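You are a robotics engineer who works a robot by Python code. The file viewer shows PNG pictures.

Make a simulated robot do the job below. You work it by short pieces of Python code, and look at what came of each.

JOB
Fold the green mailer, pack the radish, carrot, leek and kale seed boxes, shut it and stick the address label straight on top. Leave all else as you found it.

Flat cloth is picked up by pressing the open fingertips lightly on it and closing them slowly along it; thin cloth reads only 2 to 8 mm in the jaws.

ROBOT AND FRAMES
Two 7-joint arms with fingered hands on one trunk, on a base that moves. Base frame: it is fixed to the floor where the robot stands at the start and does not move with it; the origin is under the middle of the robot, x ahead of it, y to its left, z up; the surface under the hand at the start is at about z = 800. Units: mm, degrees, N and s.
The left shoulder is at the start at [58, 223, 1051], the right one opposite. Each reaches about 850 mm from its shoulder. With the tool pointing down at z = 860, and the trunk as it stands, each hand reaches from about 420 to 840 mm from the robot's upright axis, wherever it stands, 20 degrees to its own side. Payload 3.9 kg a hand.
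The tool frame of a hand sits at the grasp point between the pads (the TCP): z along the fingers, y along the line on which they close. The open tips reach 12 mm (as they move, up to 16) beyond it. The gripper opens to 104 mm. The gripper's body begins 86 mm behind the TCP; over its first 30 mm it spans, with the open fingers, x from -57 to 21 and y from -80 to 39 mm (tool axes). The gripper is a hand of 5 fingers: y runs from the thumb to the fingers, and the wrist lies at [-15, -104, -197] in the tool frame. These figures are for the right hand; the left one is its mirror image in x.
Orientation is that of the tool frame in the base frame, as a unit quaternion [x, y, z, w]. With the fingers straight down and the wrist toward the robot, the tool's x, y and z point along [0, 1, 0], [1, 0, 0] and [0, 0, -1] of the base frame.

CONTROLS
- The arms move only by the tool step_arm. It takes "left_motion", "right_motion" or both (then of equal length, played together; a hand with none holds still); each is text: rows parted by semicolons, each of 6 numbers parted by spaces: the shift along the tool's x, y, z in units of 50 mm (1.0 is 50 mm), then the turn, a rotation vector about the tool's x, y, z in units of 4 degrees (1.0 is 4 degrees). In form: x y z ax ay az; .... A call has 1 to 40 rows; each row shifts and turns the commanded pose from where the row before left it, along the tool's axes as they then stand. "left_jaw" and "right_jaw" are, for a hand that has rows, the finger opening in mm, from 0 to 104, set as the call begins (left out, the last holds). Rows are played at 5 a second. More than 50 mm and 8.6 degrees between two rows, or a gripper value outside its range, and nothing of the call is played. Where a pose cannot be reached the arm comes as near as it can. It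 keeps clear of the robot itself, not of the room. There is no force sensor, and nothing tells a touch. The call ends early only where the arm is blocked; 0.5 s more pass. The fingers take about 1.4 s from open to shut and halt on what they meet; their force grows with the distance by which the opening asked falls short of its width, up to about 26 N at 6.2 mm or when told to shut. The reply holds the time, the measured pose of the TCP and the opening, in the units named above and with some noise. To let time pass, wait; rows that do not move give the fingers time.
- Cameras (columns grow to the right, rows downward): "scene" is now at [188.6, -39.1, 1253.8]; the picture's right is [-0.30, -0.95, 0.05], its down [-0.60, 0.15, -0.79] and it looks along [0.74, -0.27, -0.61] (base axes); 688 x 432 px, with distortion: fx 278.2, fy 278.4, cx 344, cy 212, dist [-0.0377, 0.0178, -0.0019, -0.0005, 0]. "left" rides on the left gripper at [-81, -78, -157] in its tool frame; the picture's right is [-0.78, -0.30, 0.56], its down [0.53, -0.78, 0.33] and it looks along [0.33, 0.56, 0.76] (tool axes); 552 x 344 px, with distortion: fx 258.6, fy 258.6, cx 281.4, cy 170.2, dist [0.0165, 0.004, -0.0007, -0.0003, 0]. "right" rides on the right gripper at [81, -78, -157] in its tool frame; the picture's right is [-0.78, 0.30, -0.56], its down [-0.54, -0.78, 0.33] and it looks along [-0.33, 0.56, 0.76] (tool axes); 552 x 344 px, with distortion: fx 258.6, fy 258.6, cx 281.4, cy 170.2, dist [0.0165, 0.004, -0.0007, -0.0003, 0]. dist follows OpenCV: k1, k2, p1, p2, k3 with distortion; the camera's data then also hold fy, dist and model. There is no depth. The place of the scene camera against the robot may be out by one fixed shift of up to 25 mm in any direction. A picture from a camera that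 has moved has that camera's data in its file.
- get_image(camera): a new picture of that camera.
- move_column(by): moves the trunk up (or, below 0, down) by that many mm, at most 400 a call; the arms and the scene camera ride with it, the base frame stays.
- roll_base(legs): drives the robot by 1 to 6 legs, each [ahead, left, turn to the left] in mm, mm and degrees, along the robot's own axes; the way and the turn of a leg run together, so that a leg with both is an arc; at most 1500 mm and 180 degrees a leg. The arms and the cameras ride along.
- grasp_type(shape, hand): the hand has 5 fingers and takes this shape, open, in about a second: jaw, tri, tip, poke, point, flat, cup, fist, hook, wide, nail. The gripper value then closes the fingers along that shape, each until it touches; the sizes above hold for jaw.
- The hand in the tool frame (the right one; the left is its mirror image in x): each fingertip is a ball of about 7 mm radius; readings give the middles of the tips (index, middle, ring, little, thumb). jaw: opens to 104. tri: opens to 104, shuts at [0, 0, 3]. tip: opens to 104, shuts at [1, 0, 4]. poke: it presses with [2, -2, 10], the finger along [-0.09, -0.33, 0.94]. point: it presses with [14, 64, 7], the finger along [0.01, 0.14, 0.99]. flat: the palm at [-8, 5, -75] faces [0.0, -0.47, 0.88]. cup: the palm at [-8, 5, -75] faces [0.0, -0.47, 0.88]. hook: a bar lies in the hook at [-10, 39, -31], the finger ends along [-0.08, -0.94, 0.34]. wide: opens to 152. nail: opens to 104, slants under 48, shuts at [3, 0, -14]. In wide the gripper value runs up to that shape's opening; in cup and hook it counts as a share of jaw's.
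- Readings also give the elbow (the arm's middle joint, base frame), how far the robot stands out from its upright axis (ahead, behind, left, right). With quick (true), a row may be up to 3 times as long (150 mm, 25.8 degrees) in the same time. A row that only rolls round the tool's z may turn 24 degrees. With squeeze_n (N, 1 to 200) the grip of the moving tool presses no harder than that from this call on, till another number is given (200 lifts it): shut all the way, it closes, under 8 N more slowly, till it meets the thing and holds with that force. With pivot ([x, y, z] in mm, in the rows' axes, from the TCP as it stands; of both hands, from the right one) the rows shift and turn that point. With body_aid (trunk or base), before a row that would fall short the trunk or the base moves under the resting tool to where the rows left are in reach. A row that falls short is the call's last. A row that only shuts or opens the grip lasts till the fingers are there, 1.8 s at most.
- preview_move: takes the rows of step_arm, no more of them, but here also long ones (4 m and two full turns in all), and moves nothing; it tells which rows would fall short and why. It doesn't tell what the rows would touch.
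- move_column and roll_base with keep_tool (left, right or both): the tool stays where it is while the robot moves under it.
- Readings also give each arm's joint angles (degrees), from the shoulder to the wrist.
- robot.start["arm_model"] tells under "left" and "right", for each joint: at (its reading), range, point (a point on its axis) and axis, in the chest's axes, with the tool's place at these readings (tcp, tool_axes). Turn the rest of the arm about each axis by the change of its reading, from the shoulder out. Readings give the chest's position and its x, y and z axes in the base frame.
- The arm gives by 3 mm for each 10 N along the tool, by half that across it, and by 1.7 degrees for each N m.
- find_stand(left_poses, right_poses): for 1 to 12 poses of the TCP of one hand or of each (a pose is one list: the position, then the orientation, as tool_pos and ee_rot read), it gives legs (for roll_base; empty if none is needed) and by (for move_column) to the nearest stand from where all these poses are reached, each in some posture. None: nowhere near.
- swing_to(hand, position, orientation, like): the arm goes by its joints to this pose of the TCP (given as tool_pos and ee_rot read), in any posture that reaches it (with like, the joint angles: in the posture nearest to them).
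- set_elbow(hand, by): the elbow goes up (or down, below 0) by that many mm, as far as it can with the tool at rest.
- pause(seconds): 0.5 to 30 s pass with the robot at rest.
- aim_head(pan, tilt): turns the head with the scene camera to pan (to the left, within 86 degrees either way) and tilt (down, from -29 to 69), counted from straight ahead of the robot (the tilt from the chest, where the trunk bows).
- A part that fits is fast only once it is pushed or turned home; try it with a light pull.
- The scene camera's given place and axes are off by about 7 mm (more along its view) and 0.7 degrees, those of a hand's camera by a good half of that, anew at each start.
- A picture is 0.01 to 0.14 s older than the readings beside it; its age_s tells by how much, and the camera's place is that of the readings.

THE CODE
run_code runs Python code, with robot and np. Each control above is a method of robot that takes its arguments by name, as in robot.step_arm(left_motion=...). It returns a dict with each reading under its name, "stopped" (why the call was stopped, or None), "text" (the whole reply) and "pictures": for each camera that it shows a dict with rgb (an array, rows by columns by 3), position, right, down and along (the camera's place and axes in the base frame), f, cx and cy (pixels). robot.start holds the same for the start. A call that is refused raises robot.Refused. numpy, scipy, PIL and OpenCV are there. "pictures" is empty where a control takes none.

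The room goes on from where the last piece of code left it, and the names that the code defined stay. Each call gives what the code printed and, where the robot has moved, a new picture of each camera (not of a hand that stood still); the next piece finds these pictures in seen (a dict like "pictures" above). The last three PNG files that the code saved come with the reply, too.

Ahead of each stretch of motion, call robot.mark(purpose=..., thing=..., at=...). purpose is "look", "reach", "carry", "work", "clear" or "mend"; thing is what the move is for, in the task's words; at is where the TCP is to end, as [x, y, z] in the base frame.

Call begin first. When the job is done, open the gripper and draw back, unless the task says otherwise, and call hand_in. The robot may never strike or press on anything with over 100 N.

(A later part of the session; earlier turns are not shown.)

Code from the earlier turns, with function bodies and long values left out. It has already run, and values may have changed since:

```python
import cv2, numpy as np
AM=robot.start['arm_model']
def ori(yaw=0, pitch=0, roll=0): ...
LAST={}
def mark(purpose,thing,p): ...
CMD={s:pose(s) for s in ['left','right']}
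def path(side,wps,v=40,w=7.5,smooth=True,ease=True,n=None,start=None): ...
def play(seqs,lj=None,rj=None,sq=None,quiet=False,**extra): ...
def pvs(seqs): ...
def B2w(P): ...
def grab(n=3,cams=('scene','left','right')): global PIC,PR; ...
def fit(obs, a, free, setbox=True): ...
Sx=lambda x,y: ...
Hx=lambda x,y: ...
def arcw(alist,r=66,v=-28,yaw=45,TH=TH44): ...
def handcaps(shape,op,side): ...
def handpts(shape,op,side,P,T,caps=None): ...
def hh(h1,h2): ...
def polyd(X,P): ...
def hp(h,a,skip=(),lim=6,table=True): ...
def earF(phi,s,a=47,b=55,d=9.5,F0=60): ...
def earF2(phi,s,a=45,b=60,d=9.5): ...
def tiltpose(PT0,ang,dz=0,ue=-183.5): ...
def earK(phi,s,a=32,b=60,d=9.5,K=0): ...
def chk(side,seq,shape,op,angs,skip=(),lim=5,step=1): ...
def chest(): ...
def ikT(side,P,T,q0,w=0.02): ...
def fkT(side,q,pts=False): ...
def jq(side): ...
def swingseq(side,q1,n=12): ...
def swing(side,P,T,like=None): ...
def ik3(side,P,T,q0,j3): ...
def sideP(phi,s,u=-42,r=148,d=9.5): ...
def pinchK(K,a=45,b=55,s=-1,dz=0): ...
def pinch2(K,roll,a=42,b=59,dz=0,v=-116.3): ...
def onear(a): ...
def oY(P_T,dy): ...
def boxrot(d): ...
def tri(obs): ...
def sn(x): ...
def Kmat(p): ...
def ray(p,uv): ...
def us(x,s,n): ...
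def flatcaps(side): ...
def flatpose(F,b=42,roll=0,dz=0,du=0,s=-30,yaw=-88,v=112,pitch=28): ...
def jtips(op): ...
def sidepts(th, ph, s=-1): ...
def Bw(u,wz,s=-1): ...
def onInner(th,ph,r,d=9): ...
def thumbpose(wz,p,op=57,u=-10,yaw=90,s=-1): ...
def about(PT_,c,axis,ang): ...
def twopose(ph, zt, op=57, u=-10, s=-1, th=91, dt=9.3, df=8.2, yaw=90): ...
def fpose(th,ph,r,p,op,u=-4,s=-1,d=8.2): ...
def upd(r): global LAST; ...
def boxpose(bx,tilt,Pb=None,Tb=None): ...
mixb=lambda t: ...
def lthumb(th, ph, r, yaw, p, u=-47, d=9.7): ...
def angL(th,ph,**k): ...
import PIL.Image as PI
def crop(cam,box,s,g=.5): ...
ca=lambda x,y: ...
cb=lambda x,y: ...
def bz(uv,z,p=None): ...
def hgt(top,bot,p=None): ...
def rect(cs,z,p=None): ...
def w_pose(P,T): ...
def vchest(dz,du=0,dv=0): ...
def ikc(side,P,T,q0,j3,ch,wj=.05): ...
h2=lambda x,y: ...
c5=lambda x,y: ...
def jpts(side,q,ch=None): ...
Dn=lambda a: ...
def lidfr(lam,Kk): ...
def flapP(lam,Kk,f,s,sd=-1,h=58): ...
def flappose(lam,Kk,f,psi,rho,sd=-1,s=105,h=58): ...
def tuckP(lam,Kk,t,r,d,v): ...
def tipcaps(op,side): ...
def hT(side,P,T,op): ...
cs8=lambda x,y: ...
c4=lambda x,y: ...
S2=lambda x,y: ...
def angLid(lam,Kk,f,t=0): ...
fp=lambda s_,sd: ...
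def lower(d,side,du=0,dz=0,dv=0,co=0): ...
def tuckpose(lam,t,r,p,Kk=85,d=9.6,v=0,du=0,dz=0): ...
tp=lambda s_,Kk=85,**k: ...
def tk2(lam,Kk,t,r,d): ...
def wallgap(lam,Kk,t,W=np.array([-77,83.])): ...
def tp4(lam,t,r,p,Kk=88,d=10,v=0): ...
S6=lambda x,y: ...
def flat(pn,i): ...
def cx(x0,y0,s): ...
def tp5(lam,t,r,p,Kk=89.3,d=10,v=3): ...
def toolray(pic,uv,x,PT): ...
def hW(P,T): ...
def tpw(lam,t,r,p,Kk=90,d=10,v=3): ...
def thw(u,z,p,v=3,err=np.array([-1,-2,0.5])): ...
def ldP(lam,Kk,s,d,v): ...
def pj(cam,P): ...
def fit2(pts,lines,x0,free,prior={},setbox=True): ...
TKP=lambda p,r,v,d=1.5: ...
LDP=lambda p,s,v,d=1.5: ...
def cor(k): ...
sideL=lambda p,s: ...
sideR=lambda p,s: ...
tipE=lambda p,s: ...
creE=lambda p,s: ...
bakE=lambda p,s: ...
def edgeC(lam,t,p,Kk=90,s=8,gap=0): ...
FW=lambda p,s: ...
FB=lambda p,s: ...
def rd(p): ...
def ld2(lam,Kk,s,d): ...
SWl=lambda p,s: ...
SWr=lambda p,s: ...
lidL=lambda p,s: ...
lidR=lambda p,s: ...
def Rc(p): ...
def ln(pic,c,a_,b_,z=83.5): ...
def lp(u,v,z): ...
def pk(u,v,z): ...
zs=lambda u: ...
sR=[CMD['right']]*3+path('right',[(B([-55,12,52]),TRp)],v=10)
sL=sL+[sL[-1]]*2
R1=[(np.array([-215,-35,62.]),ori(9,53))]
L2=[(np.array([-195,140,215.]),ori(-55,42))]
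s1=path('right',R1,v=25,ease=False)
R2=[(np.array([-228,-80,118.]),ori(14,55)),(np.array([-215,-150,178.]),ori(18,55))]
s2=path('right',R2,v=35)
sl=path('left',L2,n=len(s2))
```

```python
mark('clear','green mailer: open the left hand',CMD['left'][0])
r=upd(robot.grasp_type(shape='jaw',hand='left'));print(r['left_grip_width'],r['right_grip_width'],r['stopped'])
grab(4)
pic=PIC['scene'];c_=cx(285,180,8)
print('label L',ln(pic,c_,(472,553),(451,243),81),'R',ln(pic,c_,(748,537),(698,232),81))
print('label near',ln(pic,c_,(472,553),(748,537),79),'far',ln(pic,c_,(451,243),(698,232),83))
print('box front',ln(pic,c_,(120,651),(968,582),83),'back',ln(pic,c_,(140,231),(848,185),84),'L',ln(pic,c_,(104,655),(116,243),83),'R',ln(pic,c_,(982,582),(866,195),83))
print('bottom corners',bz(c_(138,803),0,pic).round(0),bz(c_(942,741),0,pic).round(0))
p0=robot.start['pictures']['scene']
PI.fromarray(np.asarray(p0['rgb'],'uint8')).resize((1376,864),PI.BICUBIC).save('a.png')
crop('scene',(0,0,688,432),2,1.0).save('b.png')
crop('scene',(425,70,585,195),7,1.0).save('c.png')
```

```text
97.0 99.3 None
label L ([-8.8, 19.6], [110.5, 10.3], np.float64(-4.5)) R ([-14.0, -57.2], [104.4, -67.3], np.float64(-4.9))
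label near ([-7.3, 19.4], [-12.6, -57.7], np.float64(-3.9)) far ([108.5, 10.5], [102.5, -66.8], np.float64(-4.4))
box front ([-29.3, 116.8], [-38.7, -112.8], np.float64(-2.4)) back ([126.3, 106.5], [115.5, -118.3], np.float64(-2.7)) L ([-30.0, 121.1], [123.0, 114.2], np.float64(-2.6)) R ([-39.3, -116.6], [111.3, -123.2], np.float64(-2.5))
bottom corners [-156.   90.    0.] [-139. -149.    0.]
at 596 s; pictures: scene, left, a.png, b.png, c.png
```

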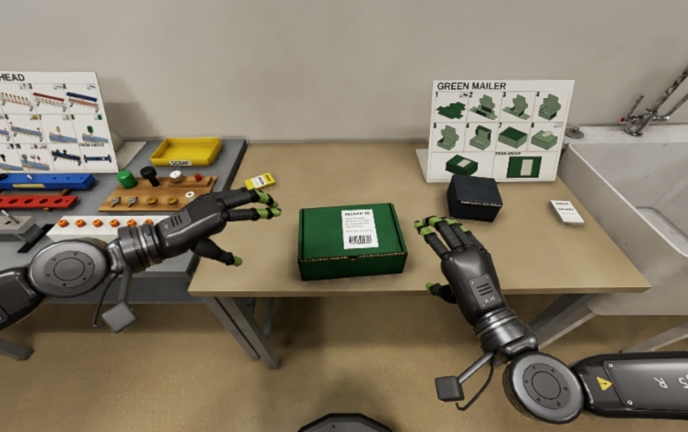

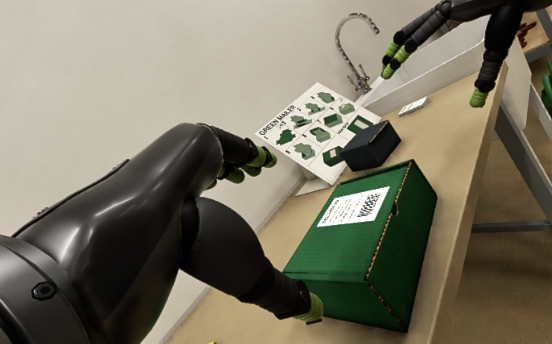

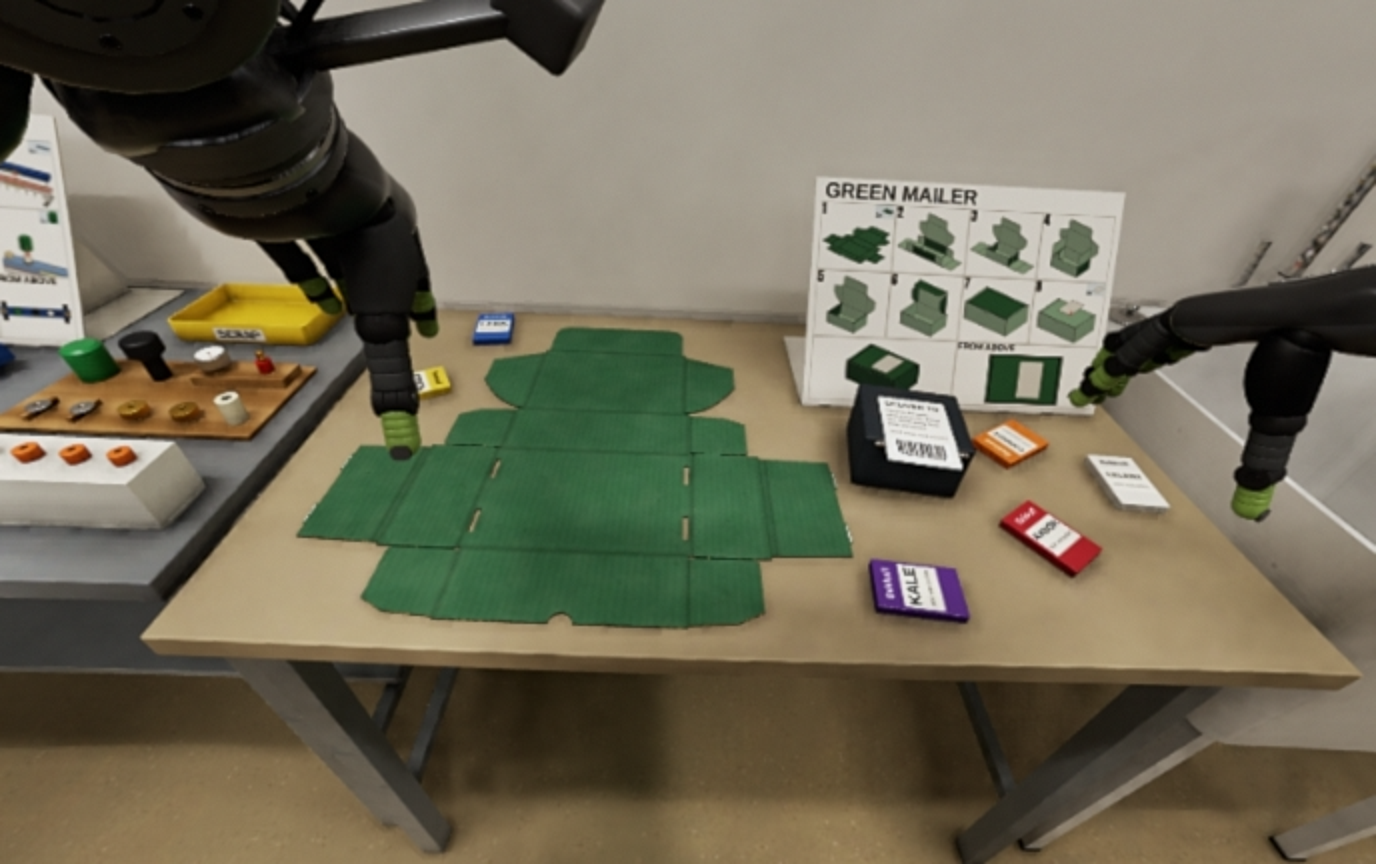

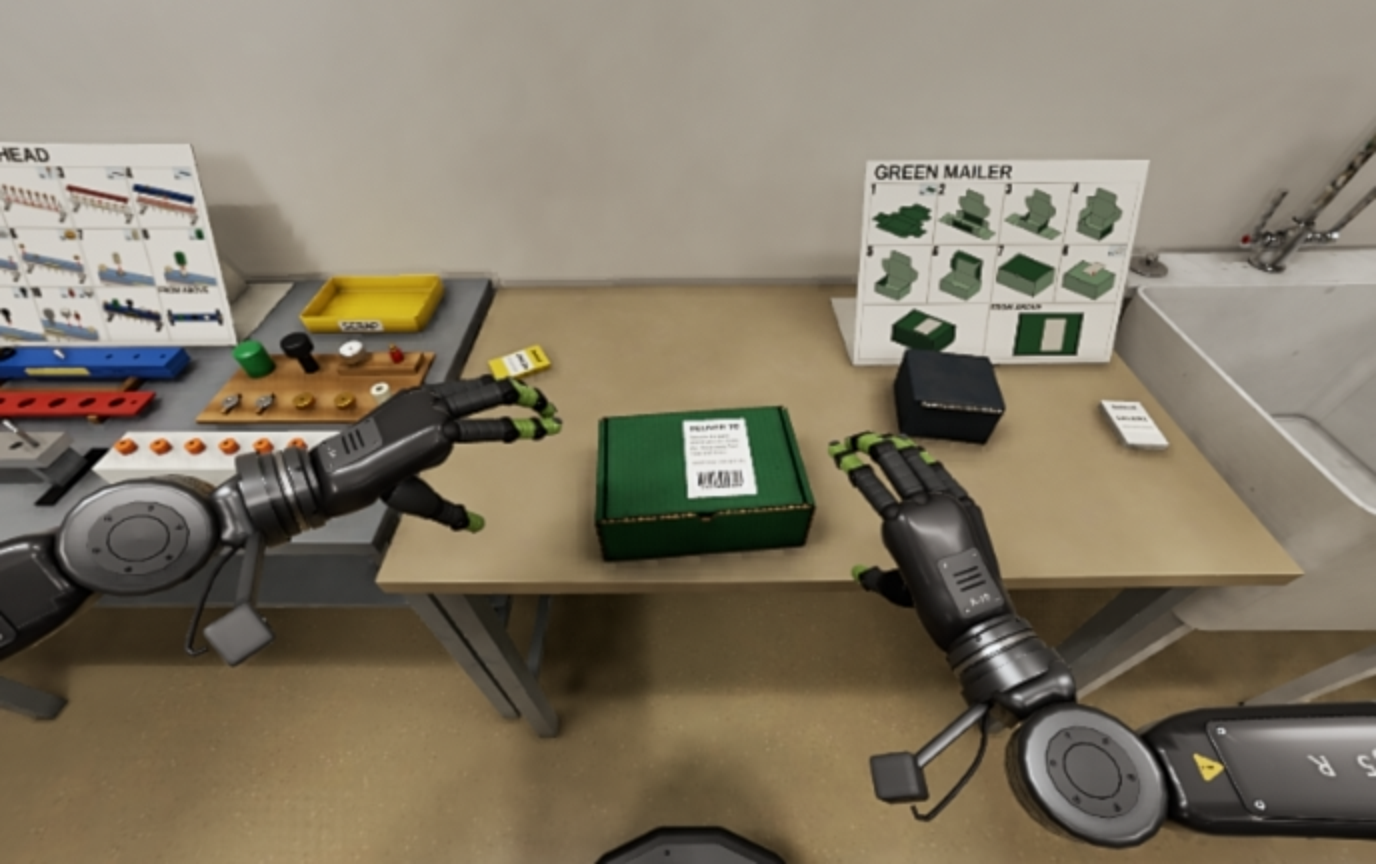

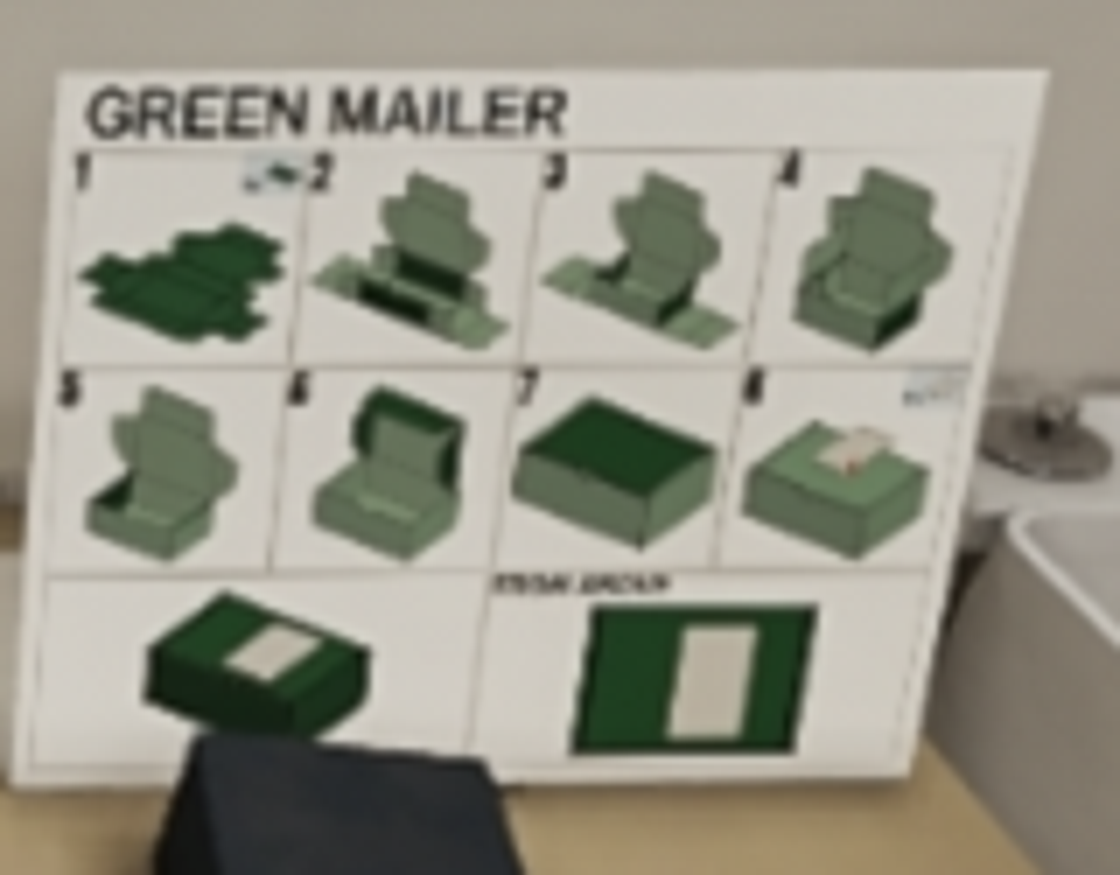

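Request:
hand_in()

```text
Handed in.
```

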